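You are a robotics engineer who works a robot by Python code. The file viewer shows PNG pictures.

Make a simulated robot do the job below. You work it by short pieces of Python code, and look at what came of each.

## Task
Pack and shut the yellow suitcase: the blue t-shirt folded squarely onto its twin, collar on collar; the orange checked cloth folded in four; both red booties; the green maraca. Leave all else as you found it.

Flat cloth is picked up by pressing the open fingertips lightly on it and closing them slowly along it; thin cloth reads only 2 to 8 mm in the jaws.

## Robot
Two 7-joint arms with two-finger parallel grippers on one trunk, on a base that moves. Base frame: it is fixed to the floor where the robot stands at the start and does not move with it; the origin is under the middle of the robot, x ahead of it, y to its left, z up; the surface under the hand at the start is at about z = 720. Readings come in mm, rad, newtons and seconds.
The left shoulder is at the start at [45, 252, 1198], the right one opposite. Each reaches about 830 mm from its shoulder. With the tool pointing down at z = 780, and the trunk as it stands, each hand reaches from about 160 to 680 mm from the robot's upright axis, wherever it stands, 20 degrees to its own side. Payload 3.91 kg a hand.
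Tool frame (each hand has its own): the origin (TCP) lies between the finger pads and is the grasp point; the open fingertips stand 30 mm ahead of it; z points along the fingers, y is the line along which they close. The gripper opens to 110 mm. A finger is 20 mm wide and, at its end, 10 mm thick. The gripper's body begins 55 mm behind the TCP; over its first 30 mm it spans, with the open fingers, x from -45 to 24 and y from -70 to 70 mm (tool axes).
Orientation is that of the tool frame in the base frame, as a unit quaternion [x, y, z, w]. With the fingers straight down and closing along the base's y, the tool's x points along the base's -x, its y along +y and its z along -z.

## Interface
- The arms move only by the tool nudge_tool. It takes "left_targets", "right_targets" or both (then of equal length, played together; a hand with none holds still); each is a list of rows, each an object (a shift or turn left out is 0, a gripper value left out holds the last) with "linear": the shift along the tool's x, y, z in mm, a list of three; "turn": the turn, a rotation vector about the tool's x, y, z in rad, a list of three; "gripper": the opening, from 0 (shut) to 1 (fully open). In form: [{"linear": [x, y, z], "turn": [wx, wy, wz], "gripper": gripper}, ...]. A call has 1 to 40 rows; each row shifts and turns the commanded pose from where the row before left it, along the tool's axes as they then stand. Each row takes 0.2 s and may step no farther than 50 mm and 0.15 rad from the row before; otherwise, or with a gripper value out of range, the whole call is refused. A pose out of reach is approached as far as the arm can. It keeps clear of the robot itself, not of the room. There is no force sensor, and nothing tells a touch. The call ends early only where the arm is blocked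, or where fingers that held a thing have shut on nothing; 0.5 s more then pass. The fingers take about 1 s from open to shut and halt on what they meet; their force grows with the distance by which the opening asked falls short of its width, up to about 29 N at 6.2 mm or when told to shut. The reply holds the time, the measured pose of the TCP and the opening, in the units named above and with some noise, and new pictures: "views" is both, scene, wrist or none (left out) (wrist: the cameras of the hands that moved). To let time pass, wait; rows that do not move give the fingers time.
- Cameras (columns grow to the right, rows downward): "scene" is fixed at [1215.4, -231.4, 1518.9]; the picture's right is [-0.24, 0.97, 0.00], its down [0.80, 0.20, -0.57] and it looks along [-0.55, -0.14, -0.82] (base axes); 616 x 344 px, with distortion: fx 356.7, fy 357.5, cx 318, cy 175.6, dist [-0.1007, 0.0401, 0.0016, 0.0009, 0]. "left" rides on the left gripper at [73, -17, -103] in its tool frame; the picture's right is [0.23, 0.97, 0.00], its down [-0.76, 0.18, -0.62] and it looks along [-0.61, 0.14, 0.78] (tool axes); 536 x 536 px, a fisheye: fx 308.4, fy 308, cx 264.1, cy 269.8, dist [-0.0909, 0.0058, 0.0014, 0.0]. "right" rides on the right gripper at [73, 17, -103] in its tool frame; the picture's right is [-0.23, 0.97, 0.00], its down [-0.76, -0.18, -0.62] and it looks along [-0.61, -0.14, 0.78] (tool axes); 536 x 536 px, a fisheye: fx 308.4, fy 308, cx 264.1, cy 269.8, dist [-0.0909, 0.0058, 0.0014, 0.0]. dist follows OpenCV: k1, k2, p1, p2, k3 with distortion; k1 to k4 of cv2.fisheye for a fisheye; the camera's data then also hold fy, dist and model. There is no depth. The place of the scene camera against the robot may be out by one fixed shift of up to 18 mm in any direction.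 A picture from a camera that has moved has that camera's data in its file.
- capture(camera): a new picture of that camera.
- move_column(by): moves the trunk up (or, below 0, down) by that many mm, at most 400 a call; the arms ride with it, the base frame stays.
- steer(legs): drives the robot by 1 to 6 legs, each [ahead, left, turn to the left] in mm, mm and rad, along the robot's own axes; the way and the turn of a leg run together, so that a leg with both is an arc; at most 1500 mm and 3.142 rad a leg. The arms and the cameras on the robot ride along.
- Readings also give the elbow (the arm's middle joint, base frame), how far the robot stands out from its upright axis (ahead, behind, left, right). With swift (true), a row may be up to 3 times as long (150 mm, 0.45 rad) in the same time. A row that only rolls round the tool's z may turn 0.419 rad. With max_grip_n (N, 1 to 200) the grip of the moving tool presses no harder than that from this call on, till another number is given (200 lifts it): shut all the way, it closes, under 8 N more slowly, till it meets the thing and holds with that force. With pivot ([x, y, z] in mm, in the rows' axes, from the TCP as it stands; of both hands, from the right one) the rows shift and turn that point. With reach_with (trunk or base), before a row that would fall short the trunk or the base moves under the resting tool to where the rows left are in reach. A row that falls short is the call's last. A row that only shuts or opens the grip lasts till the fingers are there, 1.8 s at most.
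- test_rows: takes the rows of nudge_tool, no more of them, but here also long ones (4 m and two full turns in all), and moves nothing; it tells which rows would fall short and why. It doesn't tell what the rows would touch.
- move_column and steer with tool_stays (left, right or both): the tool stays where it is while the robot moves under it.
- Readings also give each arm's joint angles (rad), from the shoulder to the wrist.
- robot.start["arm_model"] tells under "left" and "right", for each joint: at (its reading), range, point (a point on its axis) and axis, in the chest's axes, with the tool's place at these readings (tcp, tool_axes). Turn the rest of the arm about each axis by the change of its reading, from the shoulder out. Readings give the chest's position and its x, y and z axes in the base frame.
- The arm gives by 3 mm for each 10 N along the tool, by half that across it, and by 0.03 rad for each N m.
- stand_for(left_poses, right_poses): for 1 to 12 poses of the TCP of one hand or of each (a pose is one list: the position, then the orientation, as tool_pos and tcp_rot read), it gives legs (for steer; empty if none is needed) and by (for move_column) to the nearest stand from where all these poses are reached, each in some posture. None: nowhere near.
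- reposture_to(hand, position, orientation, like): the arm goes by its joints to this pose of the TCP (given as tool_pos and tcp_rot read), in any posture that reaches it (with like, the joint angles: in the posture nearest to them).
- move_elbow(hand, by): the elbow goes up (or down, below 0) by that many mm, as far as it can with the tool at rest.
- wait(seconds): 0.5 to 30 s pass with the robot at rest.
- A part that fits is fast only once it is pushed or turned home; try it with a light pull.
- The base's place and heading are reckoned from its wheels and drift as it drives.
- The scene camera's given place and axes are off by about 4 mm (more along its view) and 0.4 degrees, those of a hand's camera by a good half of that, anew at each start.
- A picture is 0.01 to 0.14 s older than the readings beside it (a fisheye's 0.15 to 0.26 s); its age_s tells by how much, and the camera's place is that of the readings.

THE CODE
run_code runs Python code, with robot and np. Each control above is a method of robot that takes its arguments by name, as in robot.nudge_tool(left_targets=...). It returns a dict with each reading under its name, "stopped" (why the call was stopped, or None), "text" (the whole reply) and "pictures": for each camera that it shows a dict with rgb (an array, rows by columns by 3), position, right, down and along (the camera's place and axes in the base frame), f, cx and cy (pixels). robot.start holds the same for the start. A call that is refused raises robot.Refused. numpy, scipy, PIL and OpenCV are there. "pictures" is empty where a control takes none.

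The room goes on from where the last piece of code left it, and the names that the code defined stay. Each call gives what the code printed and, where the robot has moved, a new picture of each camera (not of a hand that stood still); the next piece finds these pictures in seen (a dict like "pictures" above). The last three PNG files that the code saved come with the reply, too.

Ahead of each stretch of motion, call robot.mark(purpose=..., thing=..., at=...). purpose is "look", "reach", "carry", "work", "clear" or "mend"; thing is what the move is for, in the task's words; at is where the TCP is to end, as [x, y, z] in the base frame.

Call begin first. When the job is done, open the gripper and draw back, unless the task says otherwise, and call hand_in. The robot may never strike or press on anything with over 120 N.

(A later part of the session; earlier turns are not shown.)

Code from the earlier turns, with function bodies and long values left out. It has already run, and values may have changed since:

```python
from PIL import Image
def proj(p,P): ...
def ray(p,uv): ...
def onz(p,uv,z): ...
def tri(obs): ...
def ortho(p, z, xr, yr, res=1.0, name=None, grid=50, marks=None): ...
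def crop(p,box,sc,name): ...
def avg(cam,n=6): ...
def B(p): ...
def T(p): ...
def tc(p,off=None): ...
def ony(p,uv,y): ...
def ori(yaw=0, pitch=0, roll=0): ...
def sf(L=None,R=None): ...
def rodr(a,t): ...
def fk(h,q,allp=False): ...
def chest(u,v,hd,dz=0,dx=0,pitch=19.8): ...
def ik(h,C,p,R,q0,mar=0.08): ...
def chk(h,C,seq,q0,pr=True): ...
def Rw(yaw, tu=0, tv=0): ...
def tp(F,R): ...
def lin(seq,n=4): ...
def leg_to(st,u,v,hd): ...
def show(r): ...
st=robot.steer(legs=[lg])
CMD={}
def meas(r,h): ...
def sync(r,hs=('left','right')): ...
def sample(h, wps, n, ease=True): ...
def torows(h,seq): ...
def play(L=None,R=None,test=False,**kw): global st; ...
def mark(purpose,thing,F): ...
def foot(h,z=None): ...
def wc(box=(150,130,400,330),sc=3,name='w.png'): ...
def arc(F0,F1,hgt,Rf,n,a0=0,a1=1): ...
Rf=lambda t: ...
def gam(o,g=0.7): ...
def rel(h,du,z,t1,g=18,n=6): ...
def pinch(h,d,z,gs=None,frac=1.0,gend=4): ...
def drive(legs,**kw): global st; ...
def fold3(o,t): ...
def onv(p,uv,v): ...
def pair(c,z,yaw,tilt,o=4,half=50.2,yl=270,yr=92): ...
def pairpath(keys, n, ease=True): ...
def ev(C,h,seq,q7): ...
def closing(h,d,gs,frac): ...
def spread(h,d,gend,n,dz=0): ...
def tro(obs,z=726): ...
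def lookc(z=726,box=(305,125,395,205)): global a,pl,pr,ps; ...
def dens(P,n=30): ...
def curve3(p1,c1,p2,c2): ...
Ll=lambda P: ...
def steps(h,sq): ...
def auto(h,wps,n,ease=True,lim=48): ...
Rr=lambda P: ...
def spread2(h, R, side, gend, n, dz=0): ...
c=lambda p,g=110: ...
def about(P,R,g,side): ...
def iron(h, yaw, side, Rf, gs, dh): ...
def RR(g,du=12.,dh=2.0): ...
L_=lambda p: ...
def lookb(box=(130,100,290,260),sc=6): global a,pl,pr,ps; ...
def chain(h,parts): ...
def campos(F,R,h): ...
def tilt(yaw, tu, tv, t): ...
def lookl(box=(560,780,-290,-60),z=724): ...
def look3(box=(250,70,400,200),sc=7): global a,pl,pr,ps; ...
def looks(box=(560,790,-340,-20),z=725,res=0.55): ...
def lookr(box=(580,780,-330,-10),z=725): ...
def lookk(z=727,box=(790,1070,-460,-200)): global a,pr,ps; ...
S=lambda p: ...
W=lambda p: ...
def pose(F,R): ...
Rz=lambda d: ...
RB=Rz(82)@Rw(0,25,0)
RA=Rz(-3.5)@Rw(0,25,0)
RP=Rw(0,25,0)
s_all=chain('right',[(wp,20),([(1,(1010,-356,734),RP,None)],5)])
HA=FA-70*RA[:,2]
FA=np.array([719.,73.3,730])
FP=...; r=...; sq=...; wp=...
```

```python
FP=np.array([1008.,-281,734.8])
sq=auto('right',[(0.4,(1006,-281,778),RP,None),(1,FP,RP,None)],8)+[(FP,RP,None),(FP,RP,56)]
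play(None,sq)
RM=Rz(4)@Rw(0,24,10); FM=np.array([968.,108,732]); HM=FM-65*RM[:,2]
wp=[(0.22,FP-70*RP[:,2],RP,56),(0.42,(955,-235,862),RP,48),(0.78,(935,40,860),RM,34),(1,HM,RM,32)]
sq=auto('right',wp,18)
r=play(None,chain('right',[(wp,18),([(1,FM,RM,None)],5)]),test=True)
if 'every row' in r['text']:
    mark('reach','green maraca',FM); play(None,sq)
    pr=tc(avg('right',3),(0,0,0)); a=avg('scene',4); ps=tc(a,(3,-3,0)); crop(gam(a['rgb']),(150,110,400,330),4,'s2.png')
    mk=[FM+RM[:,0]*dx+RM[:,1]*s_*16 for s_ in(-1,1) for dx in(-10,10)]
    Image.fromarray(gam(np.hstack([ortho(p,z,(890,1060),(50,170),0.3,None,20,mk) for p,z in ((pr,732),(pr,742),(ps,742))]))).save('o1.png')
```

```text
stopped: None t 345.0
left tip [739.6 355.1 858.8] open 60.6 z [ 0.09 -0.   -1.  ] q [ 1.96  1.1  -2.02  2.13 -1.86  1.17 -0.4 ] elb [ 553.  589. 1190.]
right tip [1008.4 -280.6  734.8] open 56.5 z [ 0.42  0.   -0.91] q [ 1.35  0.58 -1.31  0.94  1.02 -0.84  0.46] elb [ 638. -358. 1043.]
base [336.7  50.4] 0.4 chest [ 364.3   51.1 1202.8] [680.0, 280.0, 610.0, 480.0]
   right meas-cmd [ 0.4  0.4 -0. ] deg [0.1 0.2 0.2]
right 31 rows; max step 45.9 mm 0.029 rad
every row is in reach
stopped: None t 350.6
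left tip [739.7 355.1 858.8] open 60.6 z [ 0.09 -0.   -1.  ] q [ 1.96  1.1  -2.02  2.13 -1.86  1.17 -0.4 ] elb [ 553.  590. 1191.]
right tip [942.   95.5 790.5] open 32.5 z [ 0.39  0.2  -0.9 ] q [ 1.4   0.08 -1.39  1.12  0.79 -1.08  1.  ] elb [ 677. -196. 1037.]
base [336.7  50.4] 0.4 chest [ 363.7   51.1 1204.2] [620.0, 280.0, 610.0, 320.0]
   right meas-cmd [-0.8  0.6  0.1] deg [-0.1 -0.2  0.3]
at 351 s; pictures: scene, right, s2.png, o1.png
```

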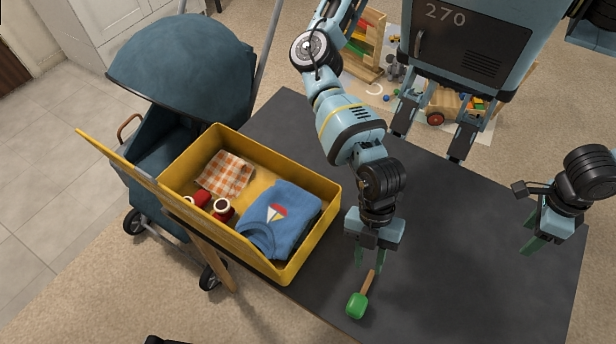

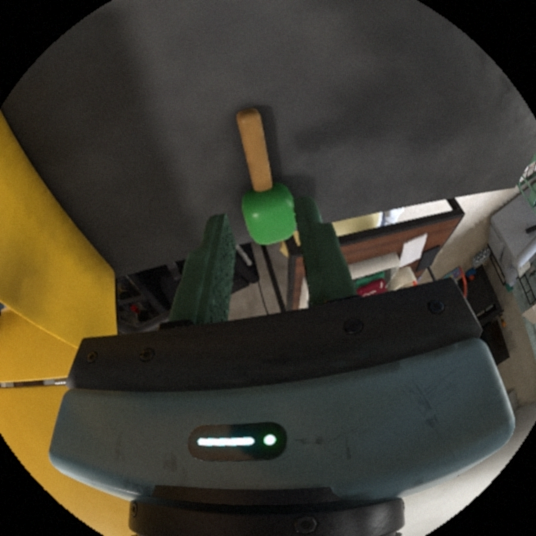

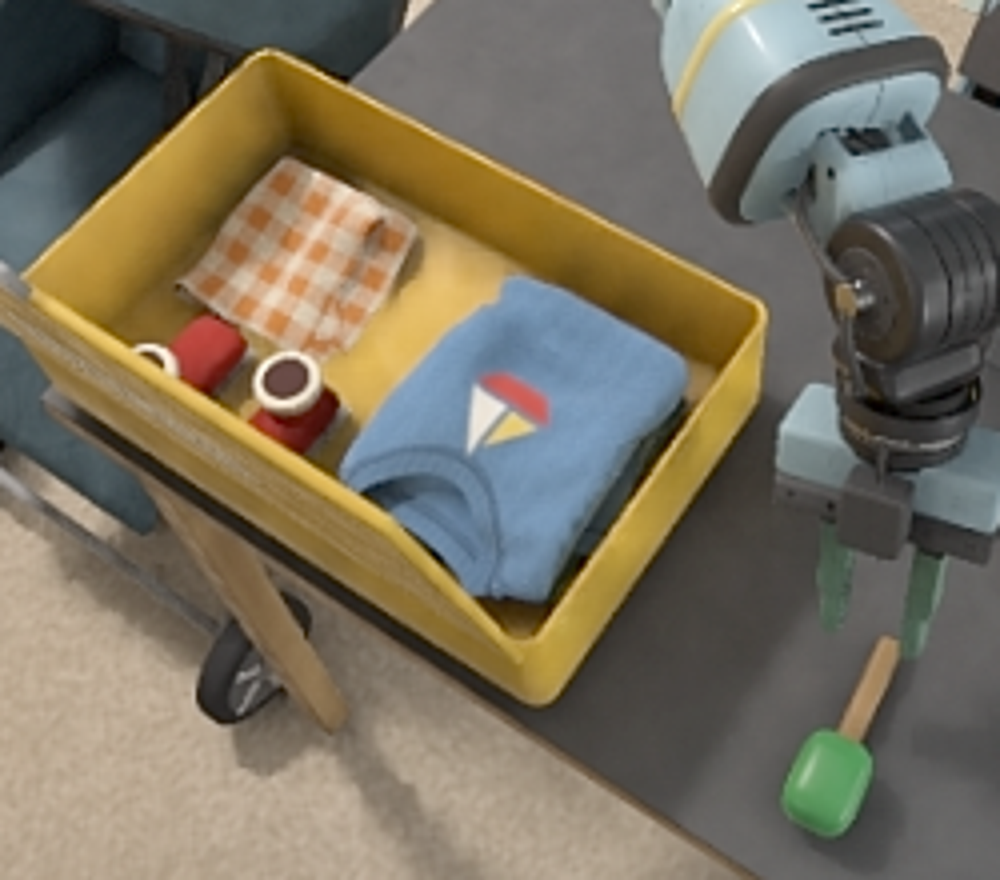

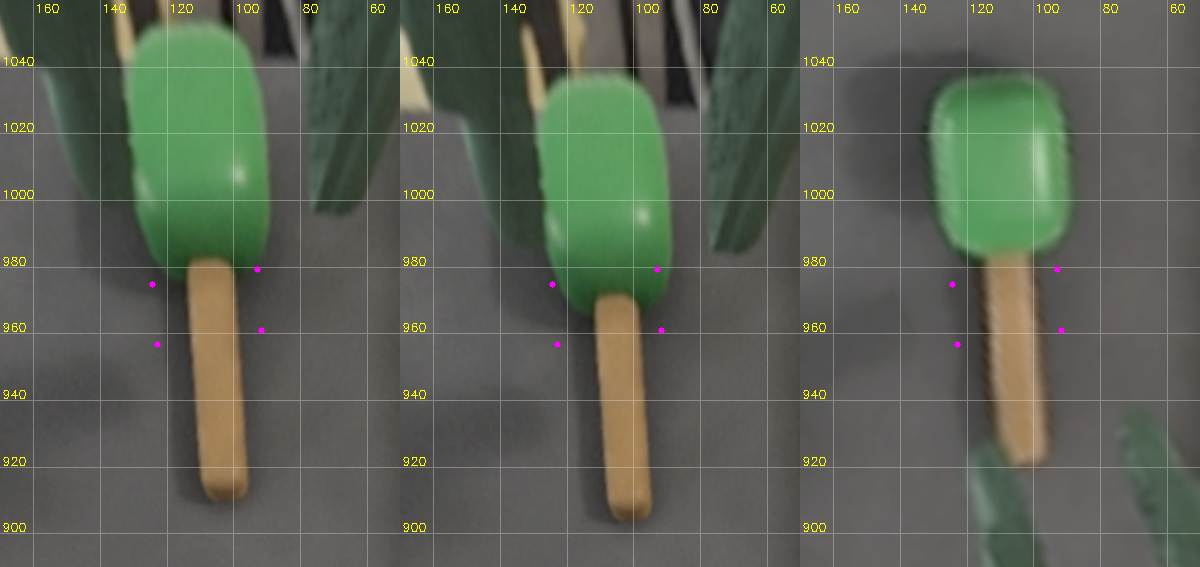

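```python
RM=Rz(3.5)@Rw(0,24,6); FM=np.array([959.,104.7,729.3])
sq=auto('right',[(0.5,FM-32*RM[:,2],RM,None),(1,FM,RM,None)],6)+[(FM,RM,0)]
r=play(None,sq,test=True)
if 'every row' in r['text']:
    play(None,sq,max_grip_n=18)
    if 9<st['right_opening']<18:
        RQ=Rw(0,9,0); FQ=np.array([893.,-255,733.5])
        wp=[(0.22,(945,98,815),RM,None),(0.45,(920,10,872),Rw(2,18,4),None),(0.8,(897,-215,868),Rw(0,12,0),None),(1,(893,-253,805),RQ,None)]
        sq=auto('right',wp,16)
        r=play(None,chain('right',[(wp,16),([(1,FQ,RQ,None)],5)]),test=True)
        if 'every row' in r['text']:
            mark('carry','green maraca',FQ); play(None,sq); lookk(726,(780,1060,-400,-150))
```

```text
right 7 rows; max step 13.4 mm 0.031 rad
every row is in reach
stopped: None t 353.3
left tip [739.7 355.1 858.7] open 60.6 z [ 0.09 -0.   -1.  ] q [ 1.96  1.1  -2.02  2.13 -1.86  1.17 -0.4 ] elb [ 553.  590. 1191.]
right tip [958.4 104.6 729.8] open 13.3 z [ 0.4   0.13 -0.91] q [ 1.35 -0.11 -1.41  0.72  0.75 -0.94  0.91] elb [ 664. -132. 1026.]
base [336.7  50.4] 0.4 chest [ 363.7   51.  1204.2] [630.0, 280.0, 610.0, 310.0]
   right meas-cmd [-0.6 -0.1  0.5] deg [ 0.2 -0.1  0.1]
right 26 rows; max step 45.9 mm 0.031 rad
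every row is in reach
stopped: None t 357.9
left tip [739.8 355.  858.8] open 60.6 z [ 0.09 -0.   -1.  ] q [ 1.96  1.1  -2.02  2.13 -1.86  1.17 -0.4 ] elb [ 554.  589. 1191.]
right tip [ 893.5 -253.2  804.3] open 13.0 z [ 0.16  0.   -0.99] q [ 1.38  0.81 -1.29  1.5   1.11 -1.3   0.69] elb [ 605. -420. 1076.]
base [336.7  50.4] 0.4 chest [ 363.7   51.  1204.3] [580.0, 280.0, 610.0, 550.0]
   right meas-cmd [ 0.5 -0.2 -0.7] deg [ 0.2 -0.1 -0. ]
at 358 s; pictures: scene, right, s2.png, w2.png, o1.png
```

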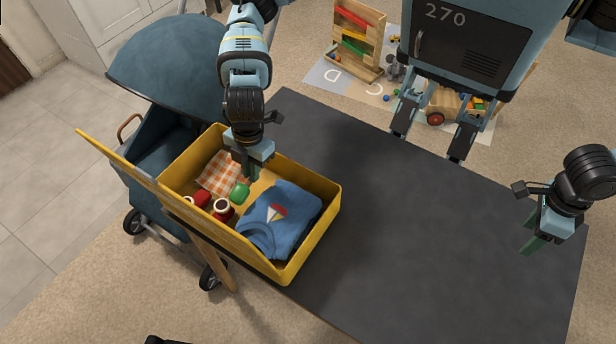

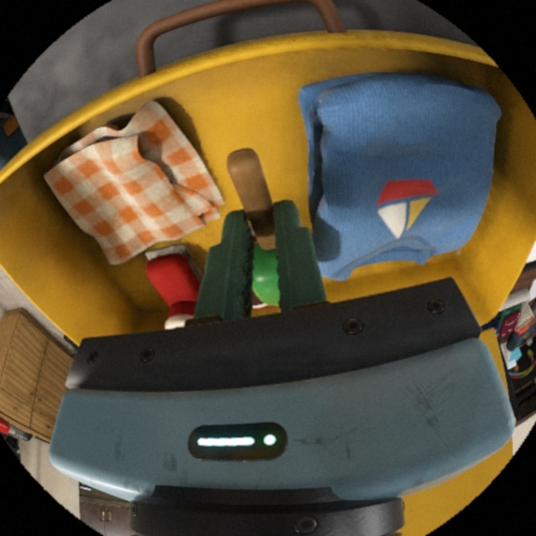

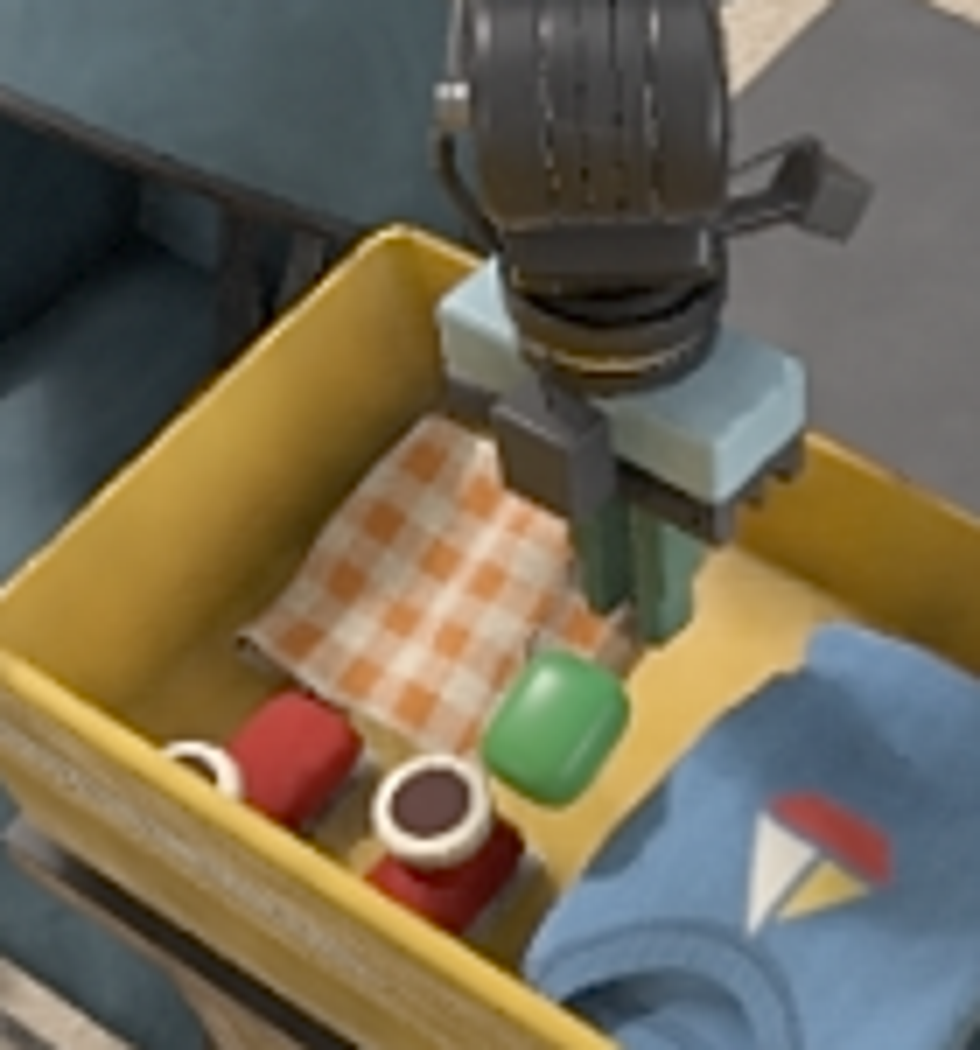

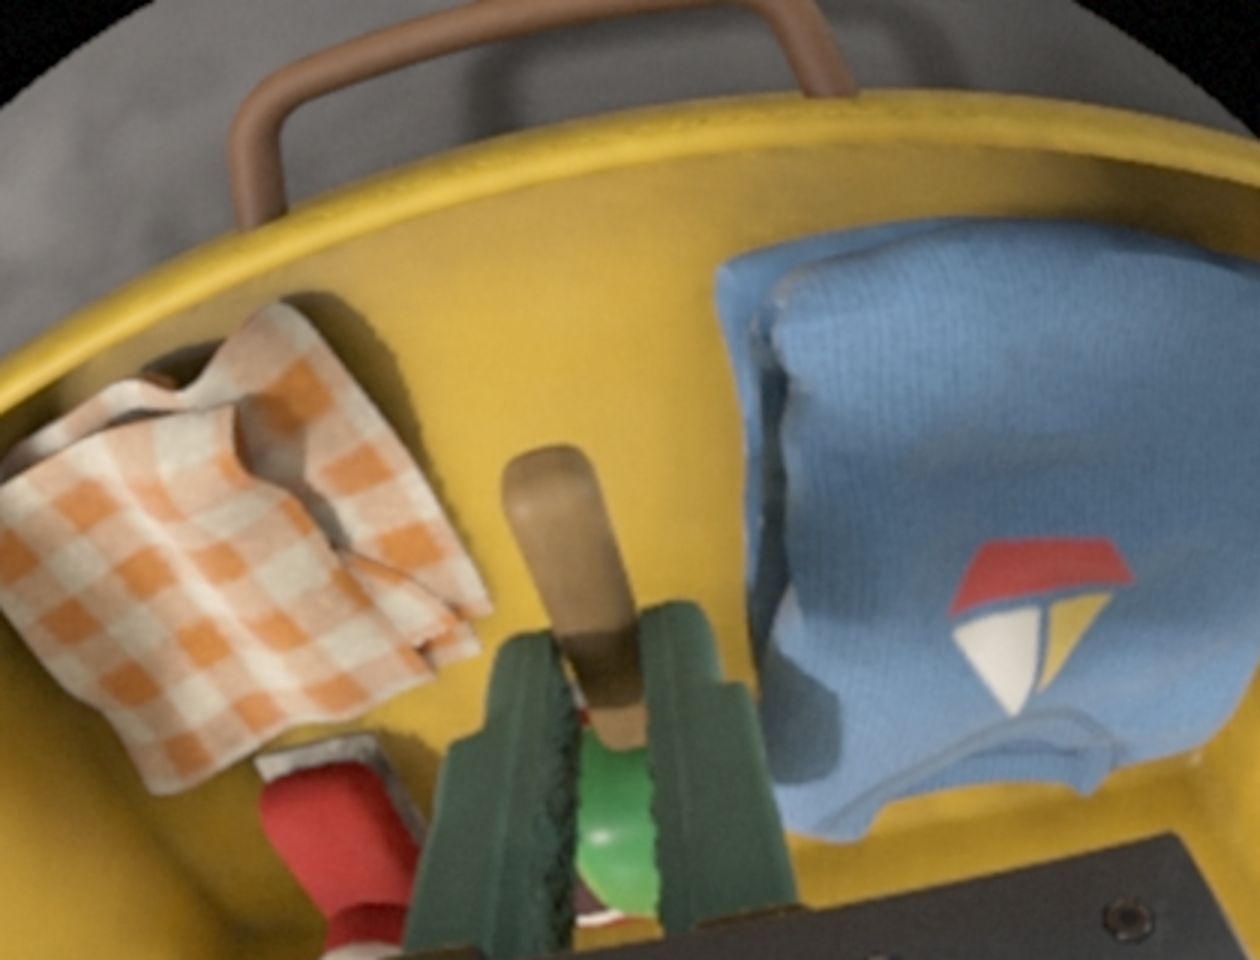

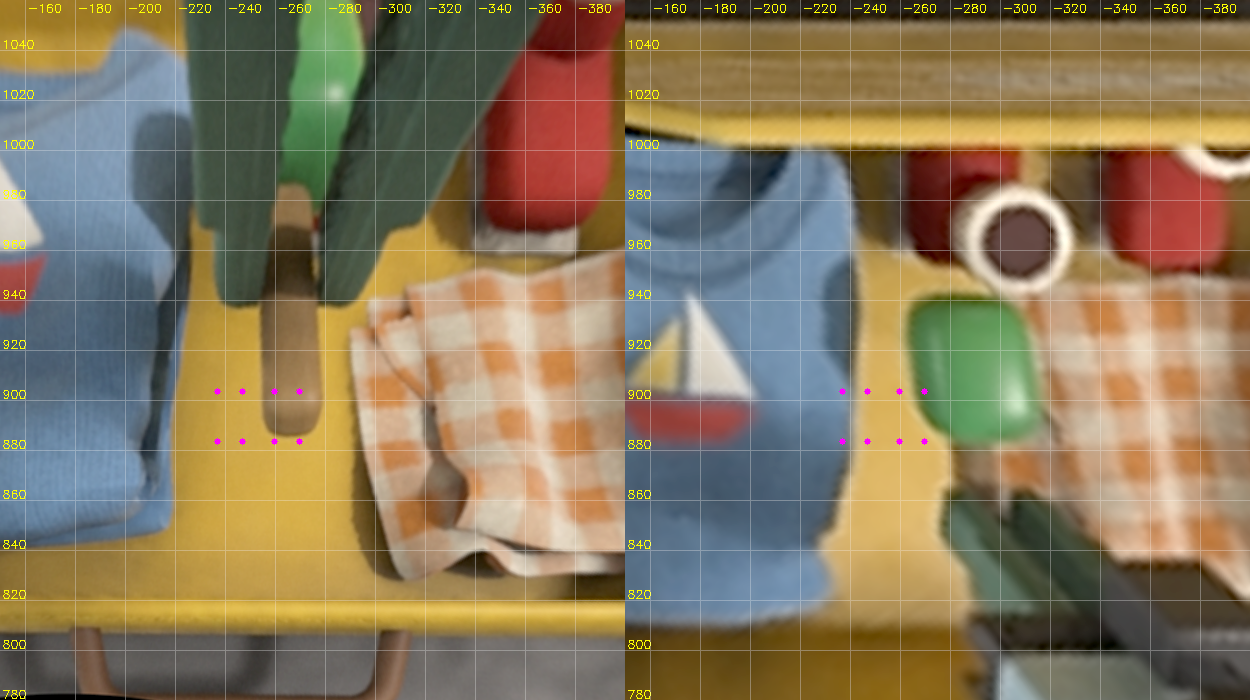

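```python
FQ=np.array([881.,-254,737])
sq=auto('right',[(0.45,(882,-254,765),RQ,None),(1,FQ,RQ,None)],9)+[(FQ,RQ,None),(FQ,RQ,28)]
play(None,sq)
sq=auto('right',[(0.45,FQ-60*RQ[:,2],RQ,28),(1,(880,-245,900),Rw(0,30,0),40)],8)
mark('clear','green maraca',sq[-1][0]); play(None,sq); lookk(730,(790,1080,-460,-30))
Image.fromarray(gam(pr['rgb'])).resize((1072,1072),Image.BICUBIC).save('w2.png')
crop(gam(a['rgb']),(60,110,350,300),4,'s2.png')
```

```text
stopped: None t 360.4
left tip [739.7 355.1 858.7] open 60.6 z [ 0.09 -0.   -1.  ] q [ 1.96  1.1  -2.02  2.13 -1.86  1.17 -0.4 ] elb [ 553.  590. 1191.]
right tip [ 881.3 -253.7  736.7] open 28.1 z [ 0.16 -0.   -0.99] q [ 1.29  0.77 -1.34  1.42  1.05 -1.17  0.7 ] elb [ 599. -410. 1051.]
base [336.7  50.4] 0.4 chest [ 363.7   51.  1204.2] [570.0, 280.0, 610.0, 540.0]
   right meas-cmd [ 0.3  0.3 -0.3] deg [-0.1  0.  -0. ]
stopped: None t 362.6
left tip [739.7 355.1 858.7] open 60.6 z [ 0.09 -0.   -1.  ] q [ 1.96  1.1  -2.02  2.13 -1.86  1.17 -0.4 ] elb [ 554.  589. 1192.]
right tip [ 880.1 -244.9  900.3] open 40.0 z [ 0.5   0.   -0.87] q [ 1.38  1.03 -1.23  1.97  0.84 -1.24  0.99] elb [ 559. -470. 1105.]
base [336.7  50.4] 0.4 chest [ 363.5   50.9 1204.7] [550.0, 280.0, 610.0, 600.0]
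   right meas-cmd [0.1 0.1 0.3] deg [ 0.1  0.2 -0.1]
at 363 s; pictures: scene, right, w2.png, s2.png
```

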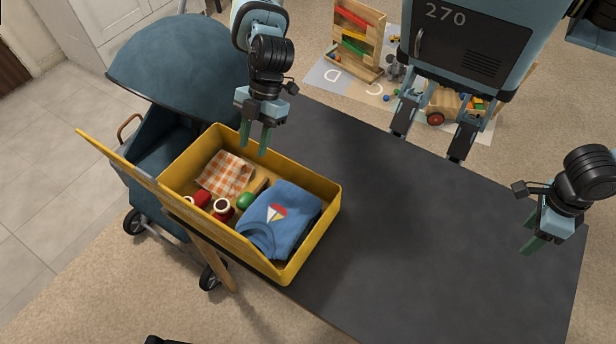

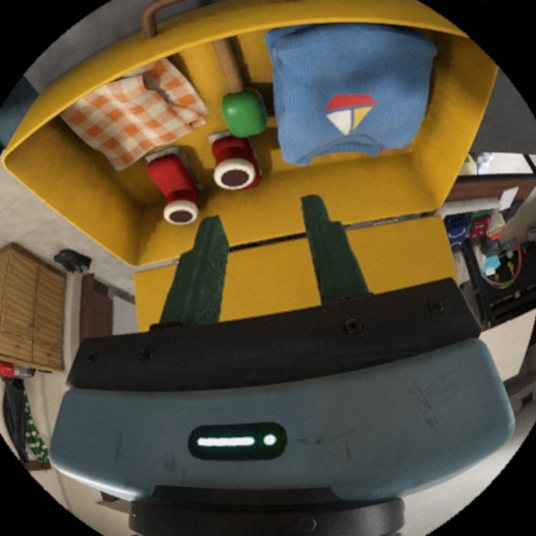

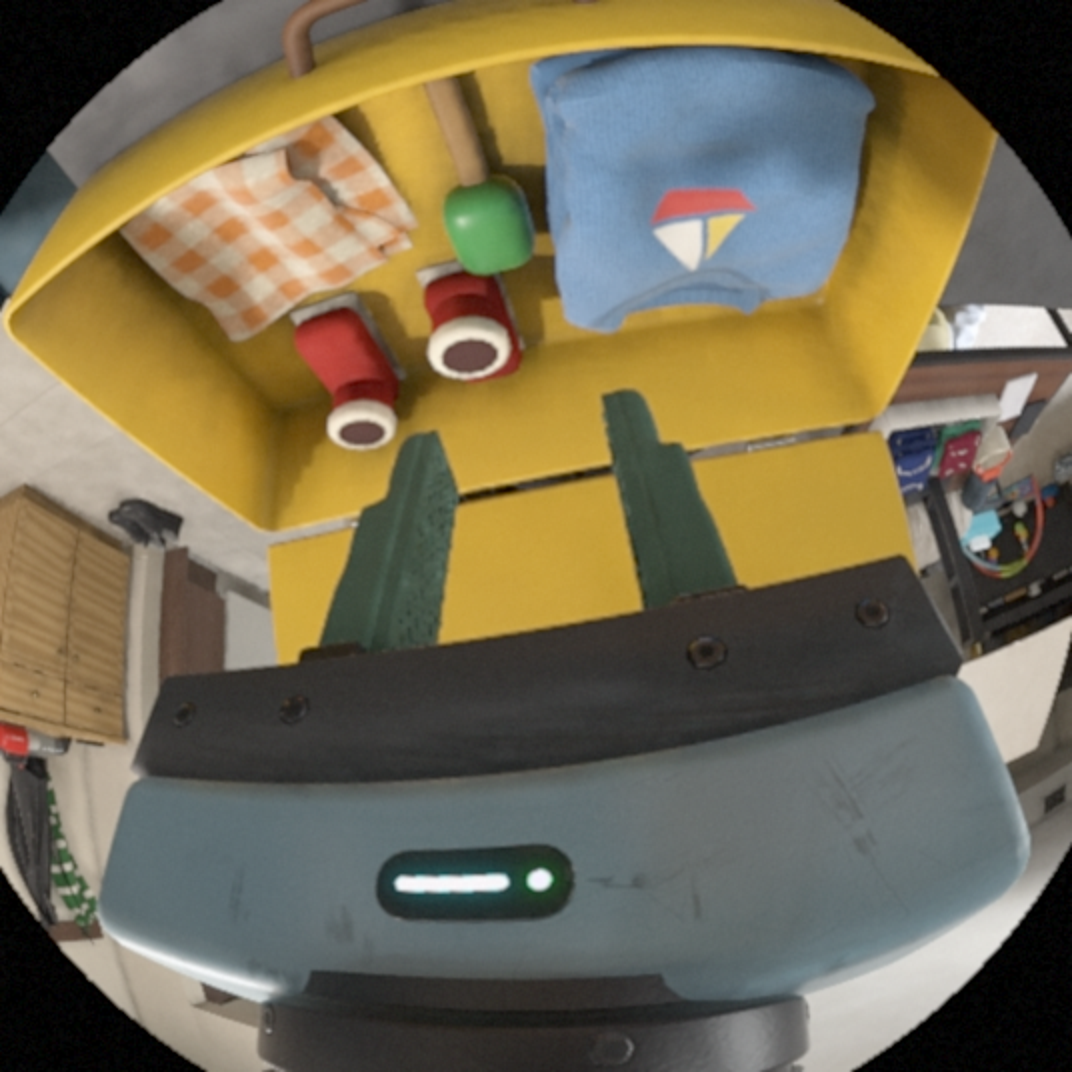

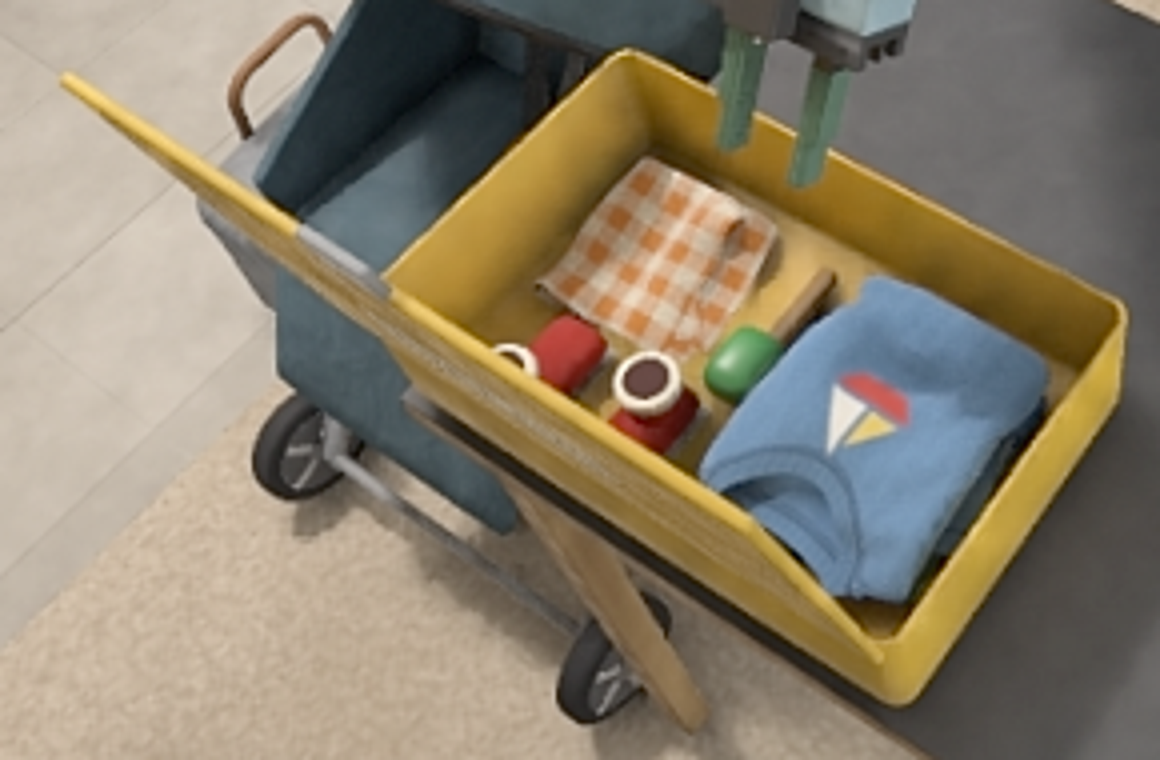

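```python
Cc=chest(336.7,50.4,0.4)
R1=Rw(90,40,0)
sq=auto('right',[(0.5,(950,-243,1040),Rw(45,38,0),44),(1,(1050,-240,1112),R1,44)],13)
r=play(None,sq,test=True)
chk('right',Cc,[tp(F,R) for F,R,_ in sq[3::4]+[sq[-1]]]+[tp((1112,-240,1050),Rw(90,38,0)),tp((1000,-240,1060),Rw(90,38,0)),tp((890,-240,990),Rw(90,45,0)),tp((830,-240,890),Rw(90,55,0)),tp((810,-240,820),Rw(90,58,0))],np.array(st['right_joint angles']))
if 'every row' in r['text']:
    mark('reach','suitcase lid',(1112,-240,1050)); play(None,sq)
    pr=tc(avg('right',4),(0,0,0)); a=avg('scene',6); ps=tc(a,(3,-3,0))
    Image.fromarray(gam(pr['rgb'])).resize((1072,1072),Image.BICUBIC).save('w2.png'); crop(gam(a['rgb']),(60,90,300,300),4,'s2.png')
```

```text
right 14 rows; max step 25.3 mm 0.146 rad
every row is in reach
r [ 893.1 -243.7 1001.1] err 0.0 0.0 [ 1.55  1.   -1.23  1.94  0.92 -1.32  0.58] elbow [ 576. -465. 1135.]
r [ 947.1 -242.5 1080.4] err 0.0 0.0 [ 1.75  0.92 -1.26  1.77  1.01 -1.32 -0.08] elbow [ 605. -446. 1170.]
r [1009.2 -240.6 1126.2] err 0.0 0.0 [ 1.89  0.77 -1.3   1.47  1.08 -1.28 -0.71] elbow [ 641. -410. 1199.]
r [1030.7 -240.  1135. ] err 0.0 0.0 [ 1.92  0.71 -1.32  1.35  1.1  -1.26 -0.91] elbow [ 652. -395. 1206.]
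r [1093.5 -240.  1073.6] err 0.0 0.0 [ 1.85  0.51 -1.33  0.93  1.12 -1.1  -1.11] elbow [ 685. -336. 1186.]
r [ 981.5 -240.  1083.6] err 0.0 0.0 [ 1.82  0.84 -1.32  1.61  1.05 -1.27 -0.78] elbow [ 625. -428. 1182.]
r [ 868.8 -240.  1011.2] err 0.0 0.0 [ 1.6   1.11 -1.37  2.14  0.7  -1.19 -0.41] elbow [ 548. -486. 1150.]
r [ 805.4 -240.   907.2] err 0.0 0.0 [ 1.25  1.18 -1.49  2.26  0.02 -1.08 -0.04] elbow [ 504. -497. 1105.]
r [ 784.6 -240.   835.9] err 0.0 0.0 [ 1.08  1.12 -1.55  2.14 -0.3  -1.05  0.15] elbow [ 497. -487. 1071.]
stopped: None t 365.8
left tip [739.7 355.  858.8] open 60.6 z [ 0.09 -0.   -1.  ] q [ 1.96  1.1  -2.02  2.13 -1.86  1.17 -0.4 ] elb [ 554.  589. 1191.]
right tip [1050.1 -240.7 1112.2] open 43.2 z [ 0.64  0.   -0.77] q [ 1.92  0.73 -1.32  1.38  1.1  -1.26 -0.9 ] elb [ 653. -399. 1206.]
base [336.7  50.4] 0.4 chest [ 363.5   50.9 1204.5] [740.0, 280.0, 610.0, 520.0]
   right meas-cmd [ 0.1 -0.7  0.2] deg [ 0.2 -0.1 -0.1]
at 366 s; pictures: scene, right, w2.png, s2.png
```

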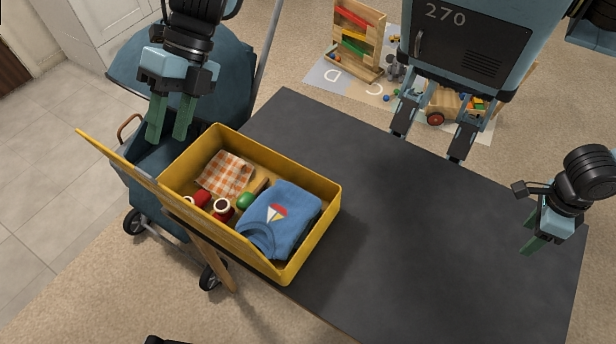

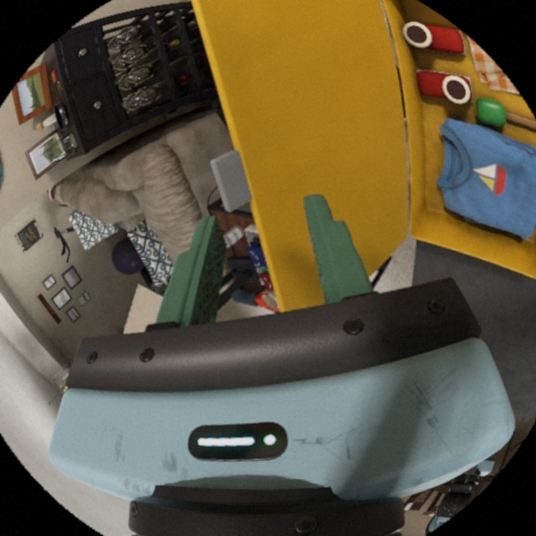

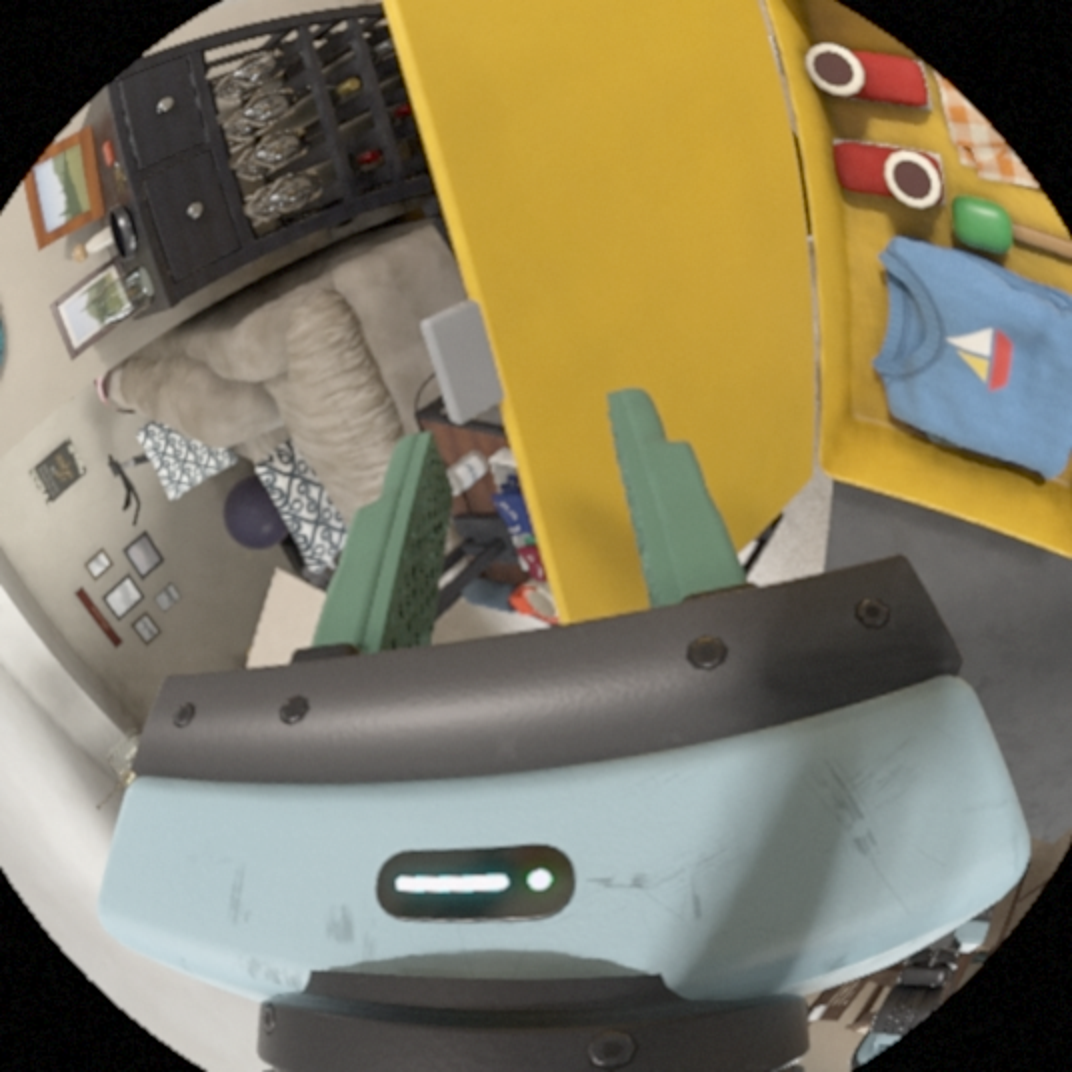

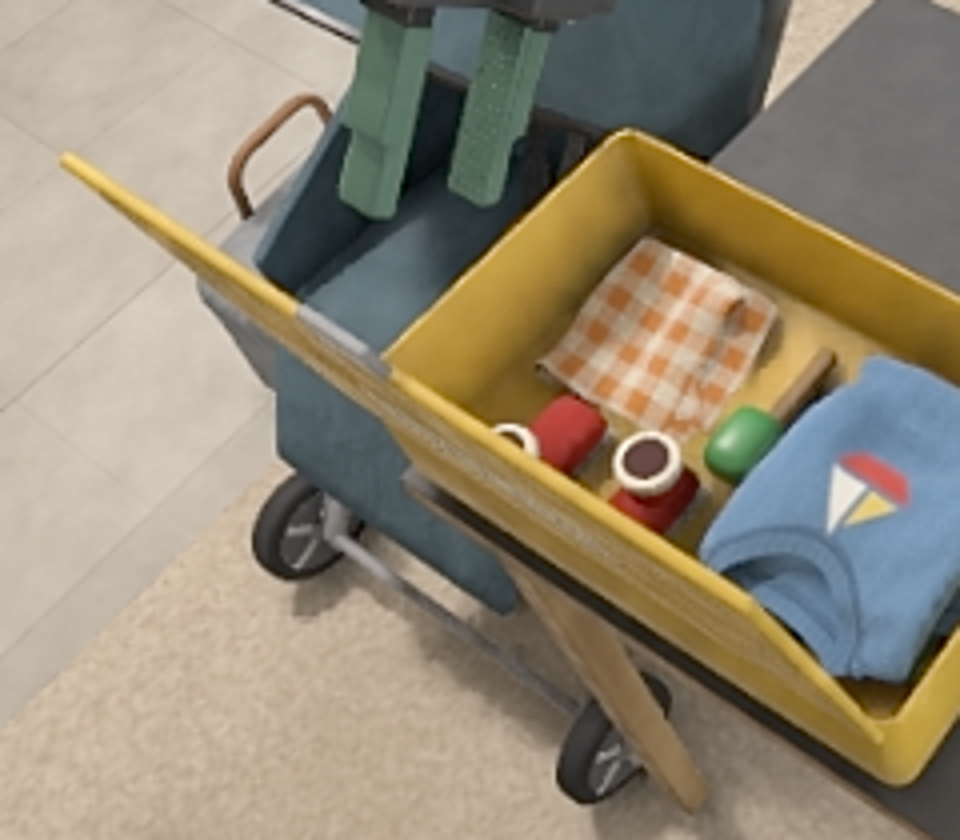

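```python
print(CMD['right'])
print(tri([(pr,(211,160)),(ps,(135,166))]))
print(tri([(pr,(228,212)),(ps,(157,181))]))
print(tri([(pr,(211,160)),(ps,(157,181))]))
print(tri([(pr,(228,212)),(ps,(135,166))]))
from PIL import Image
Image.fromarray(np.clip(pr['rgb'],0,255).astype('uint8')).resize((1072,1072),Image.LANCZOS).save('pr.png')
Image.fromarray(np.clip(ps['rgb'],0,255).astype('uint8')).resize((1848,1032),Image.LANCZOS).save('ps.png')
```

```text
[array([1050., -240., 1112.]), array([[-0. , -0.8,  0.6],
       [-1. ,  0. , -0. ],
       [-0. , -0.6, -0.8]]), np.float64(44.0)]
(array([1108.5, -261.6, 1087.3]), [array([2.4, 1.1]), array([-1.2, -0.2])])
(array([1110.2, -216.7, 1083.5]), [array([6.1, 3.2]), array([-3.6, -0.2])])
(array([1112.2, -244.4, 1069.7]), [array([24. , 12.7]), array([-13.2,  -2.2])])
(array([1105.4, -235.7, 1100.9]), [array([-15. ,  -6.8]), array([7.9, 0.4])])
at 366 s; pictures: pr.png, ps.png
```

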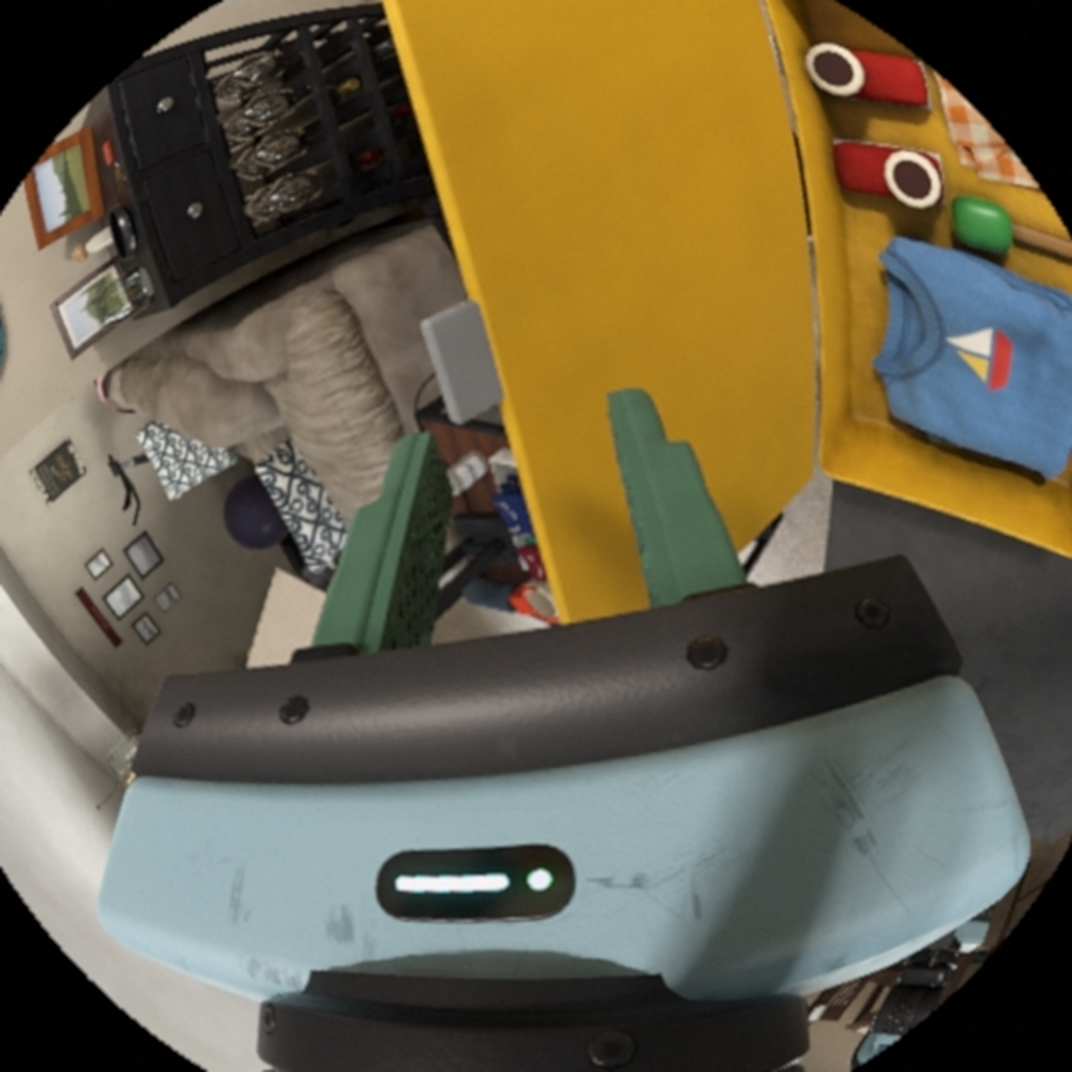

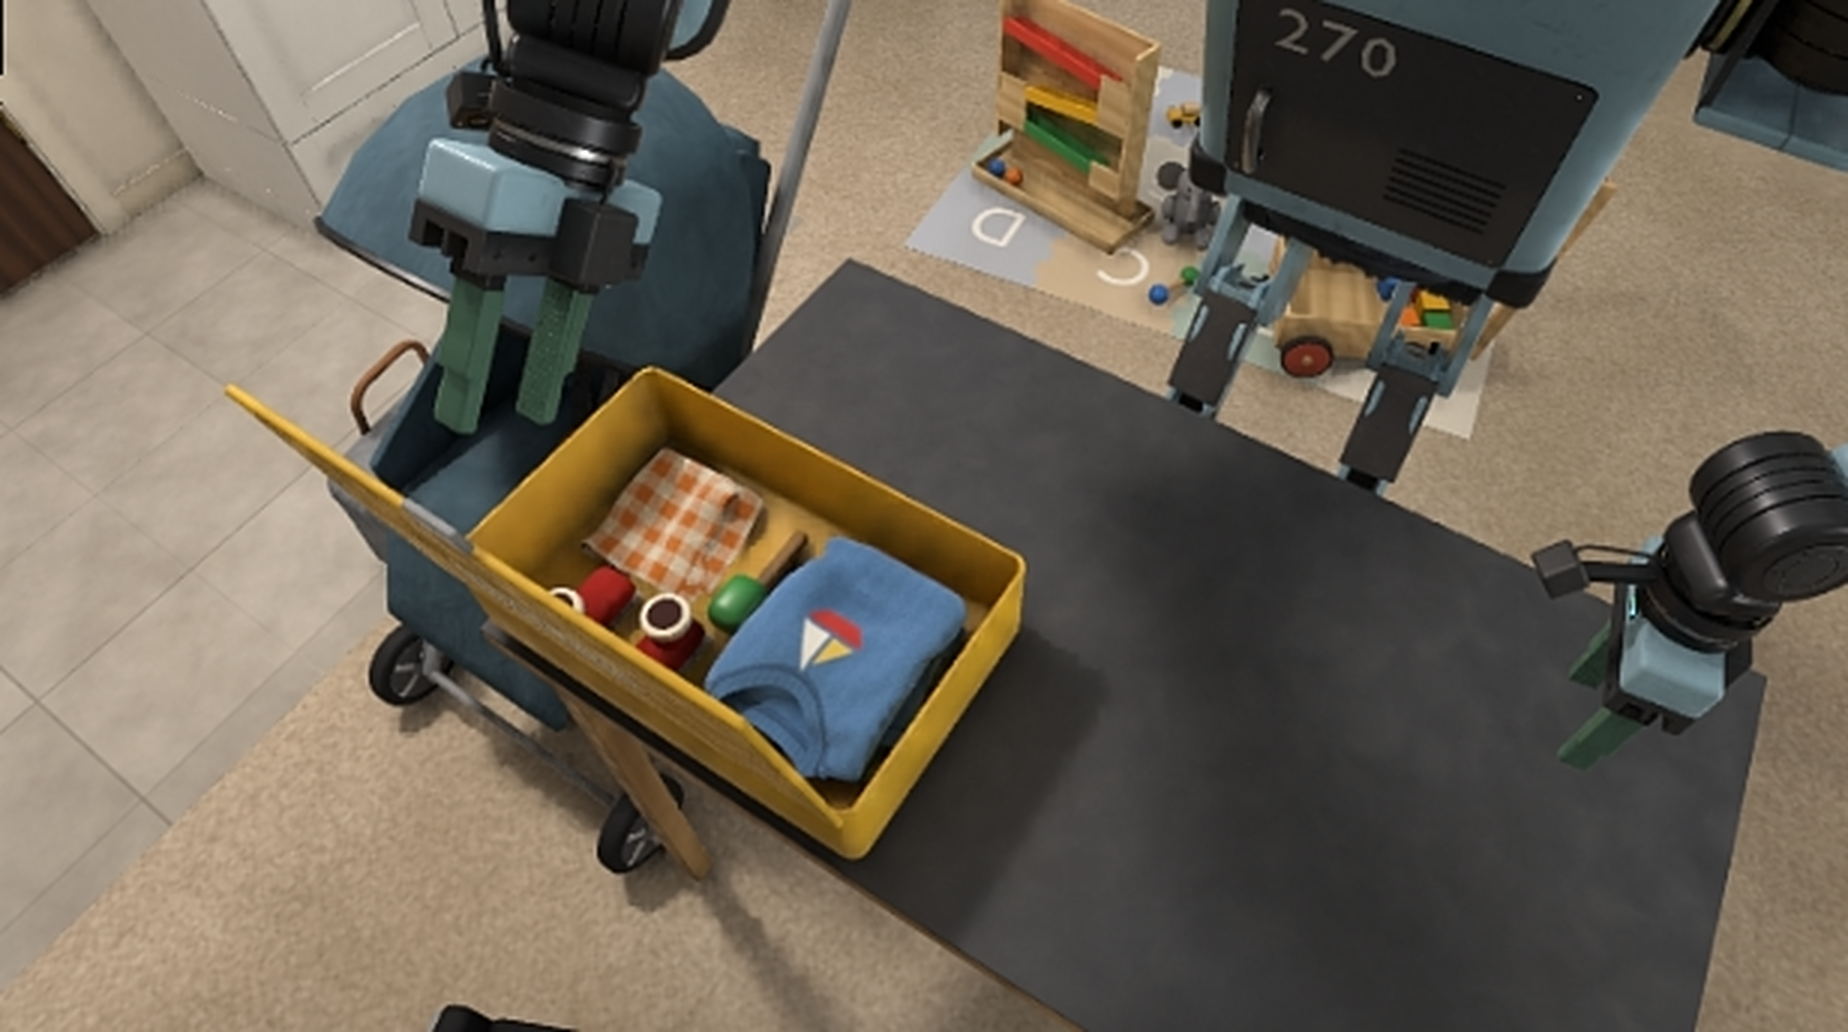

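```python
F,R=meas(st,'right'); print(F,R)
from PIL import ImageDraw
def drawpts(p,pts,sc,box,name,col='magenta'):
    im=Image.fromarray(p['rgb']).crop(box); im=im.resize((im.width*sc,im.height*sc),Image.BICUBIC); d=ImageDraw.Draw(im)
    for P in pts:
        uv=proj(p,np.array(P,float))[0]; x=(uv[0]+0.5-box[0])*sc; y=(uv[1]+0.5-box[1])*sc
        d.ellipse([x-2,y-2,x+2,y+2],fill=col)
    im.save(name)
pts=[]
for s in(1,-1):
    for dx in(-10,10):
        for dy in (0,10):
            pts.append(F+R[:,1]*s*(22+dy)+R[:,0]*dx)
hl=[(1064,v,822) for v in range(-440,-40,20)]+[(813,v,822) for v in range(-440,-40,20)]+[(u,-45,822) for u in range(813,1064,20)]+[(u,-440,822) for u in range(813,1064,20)]
drawpts(ps,pts+hl,5,(60,90,360,300),'a.png')
drawpts(pr,pts+hl,2,(0,0,536,536),'b.png')
crop(pr,(180,100,300,260),7,'c.png')
```

```text
[1050.1 -240.7 1112.2] [[-0.  -0.8  0.6]
 [-1.   0.   0. ]
 [-0.  -0.6 -0.8]]
at 366 s; pictures: a.png, b.png, c.png
```

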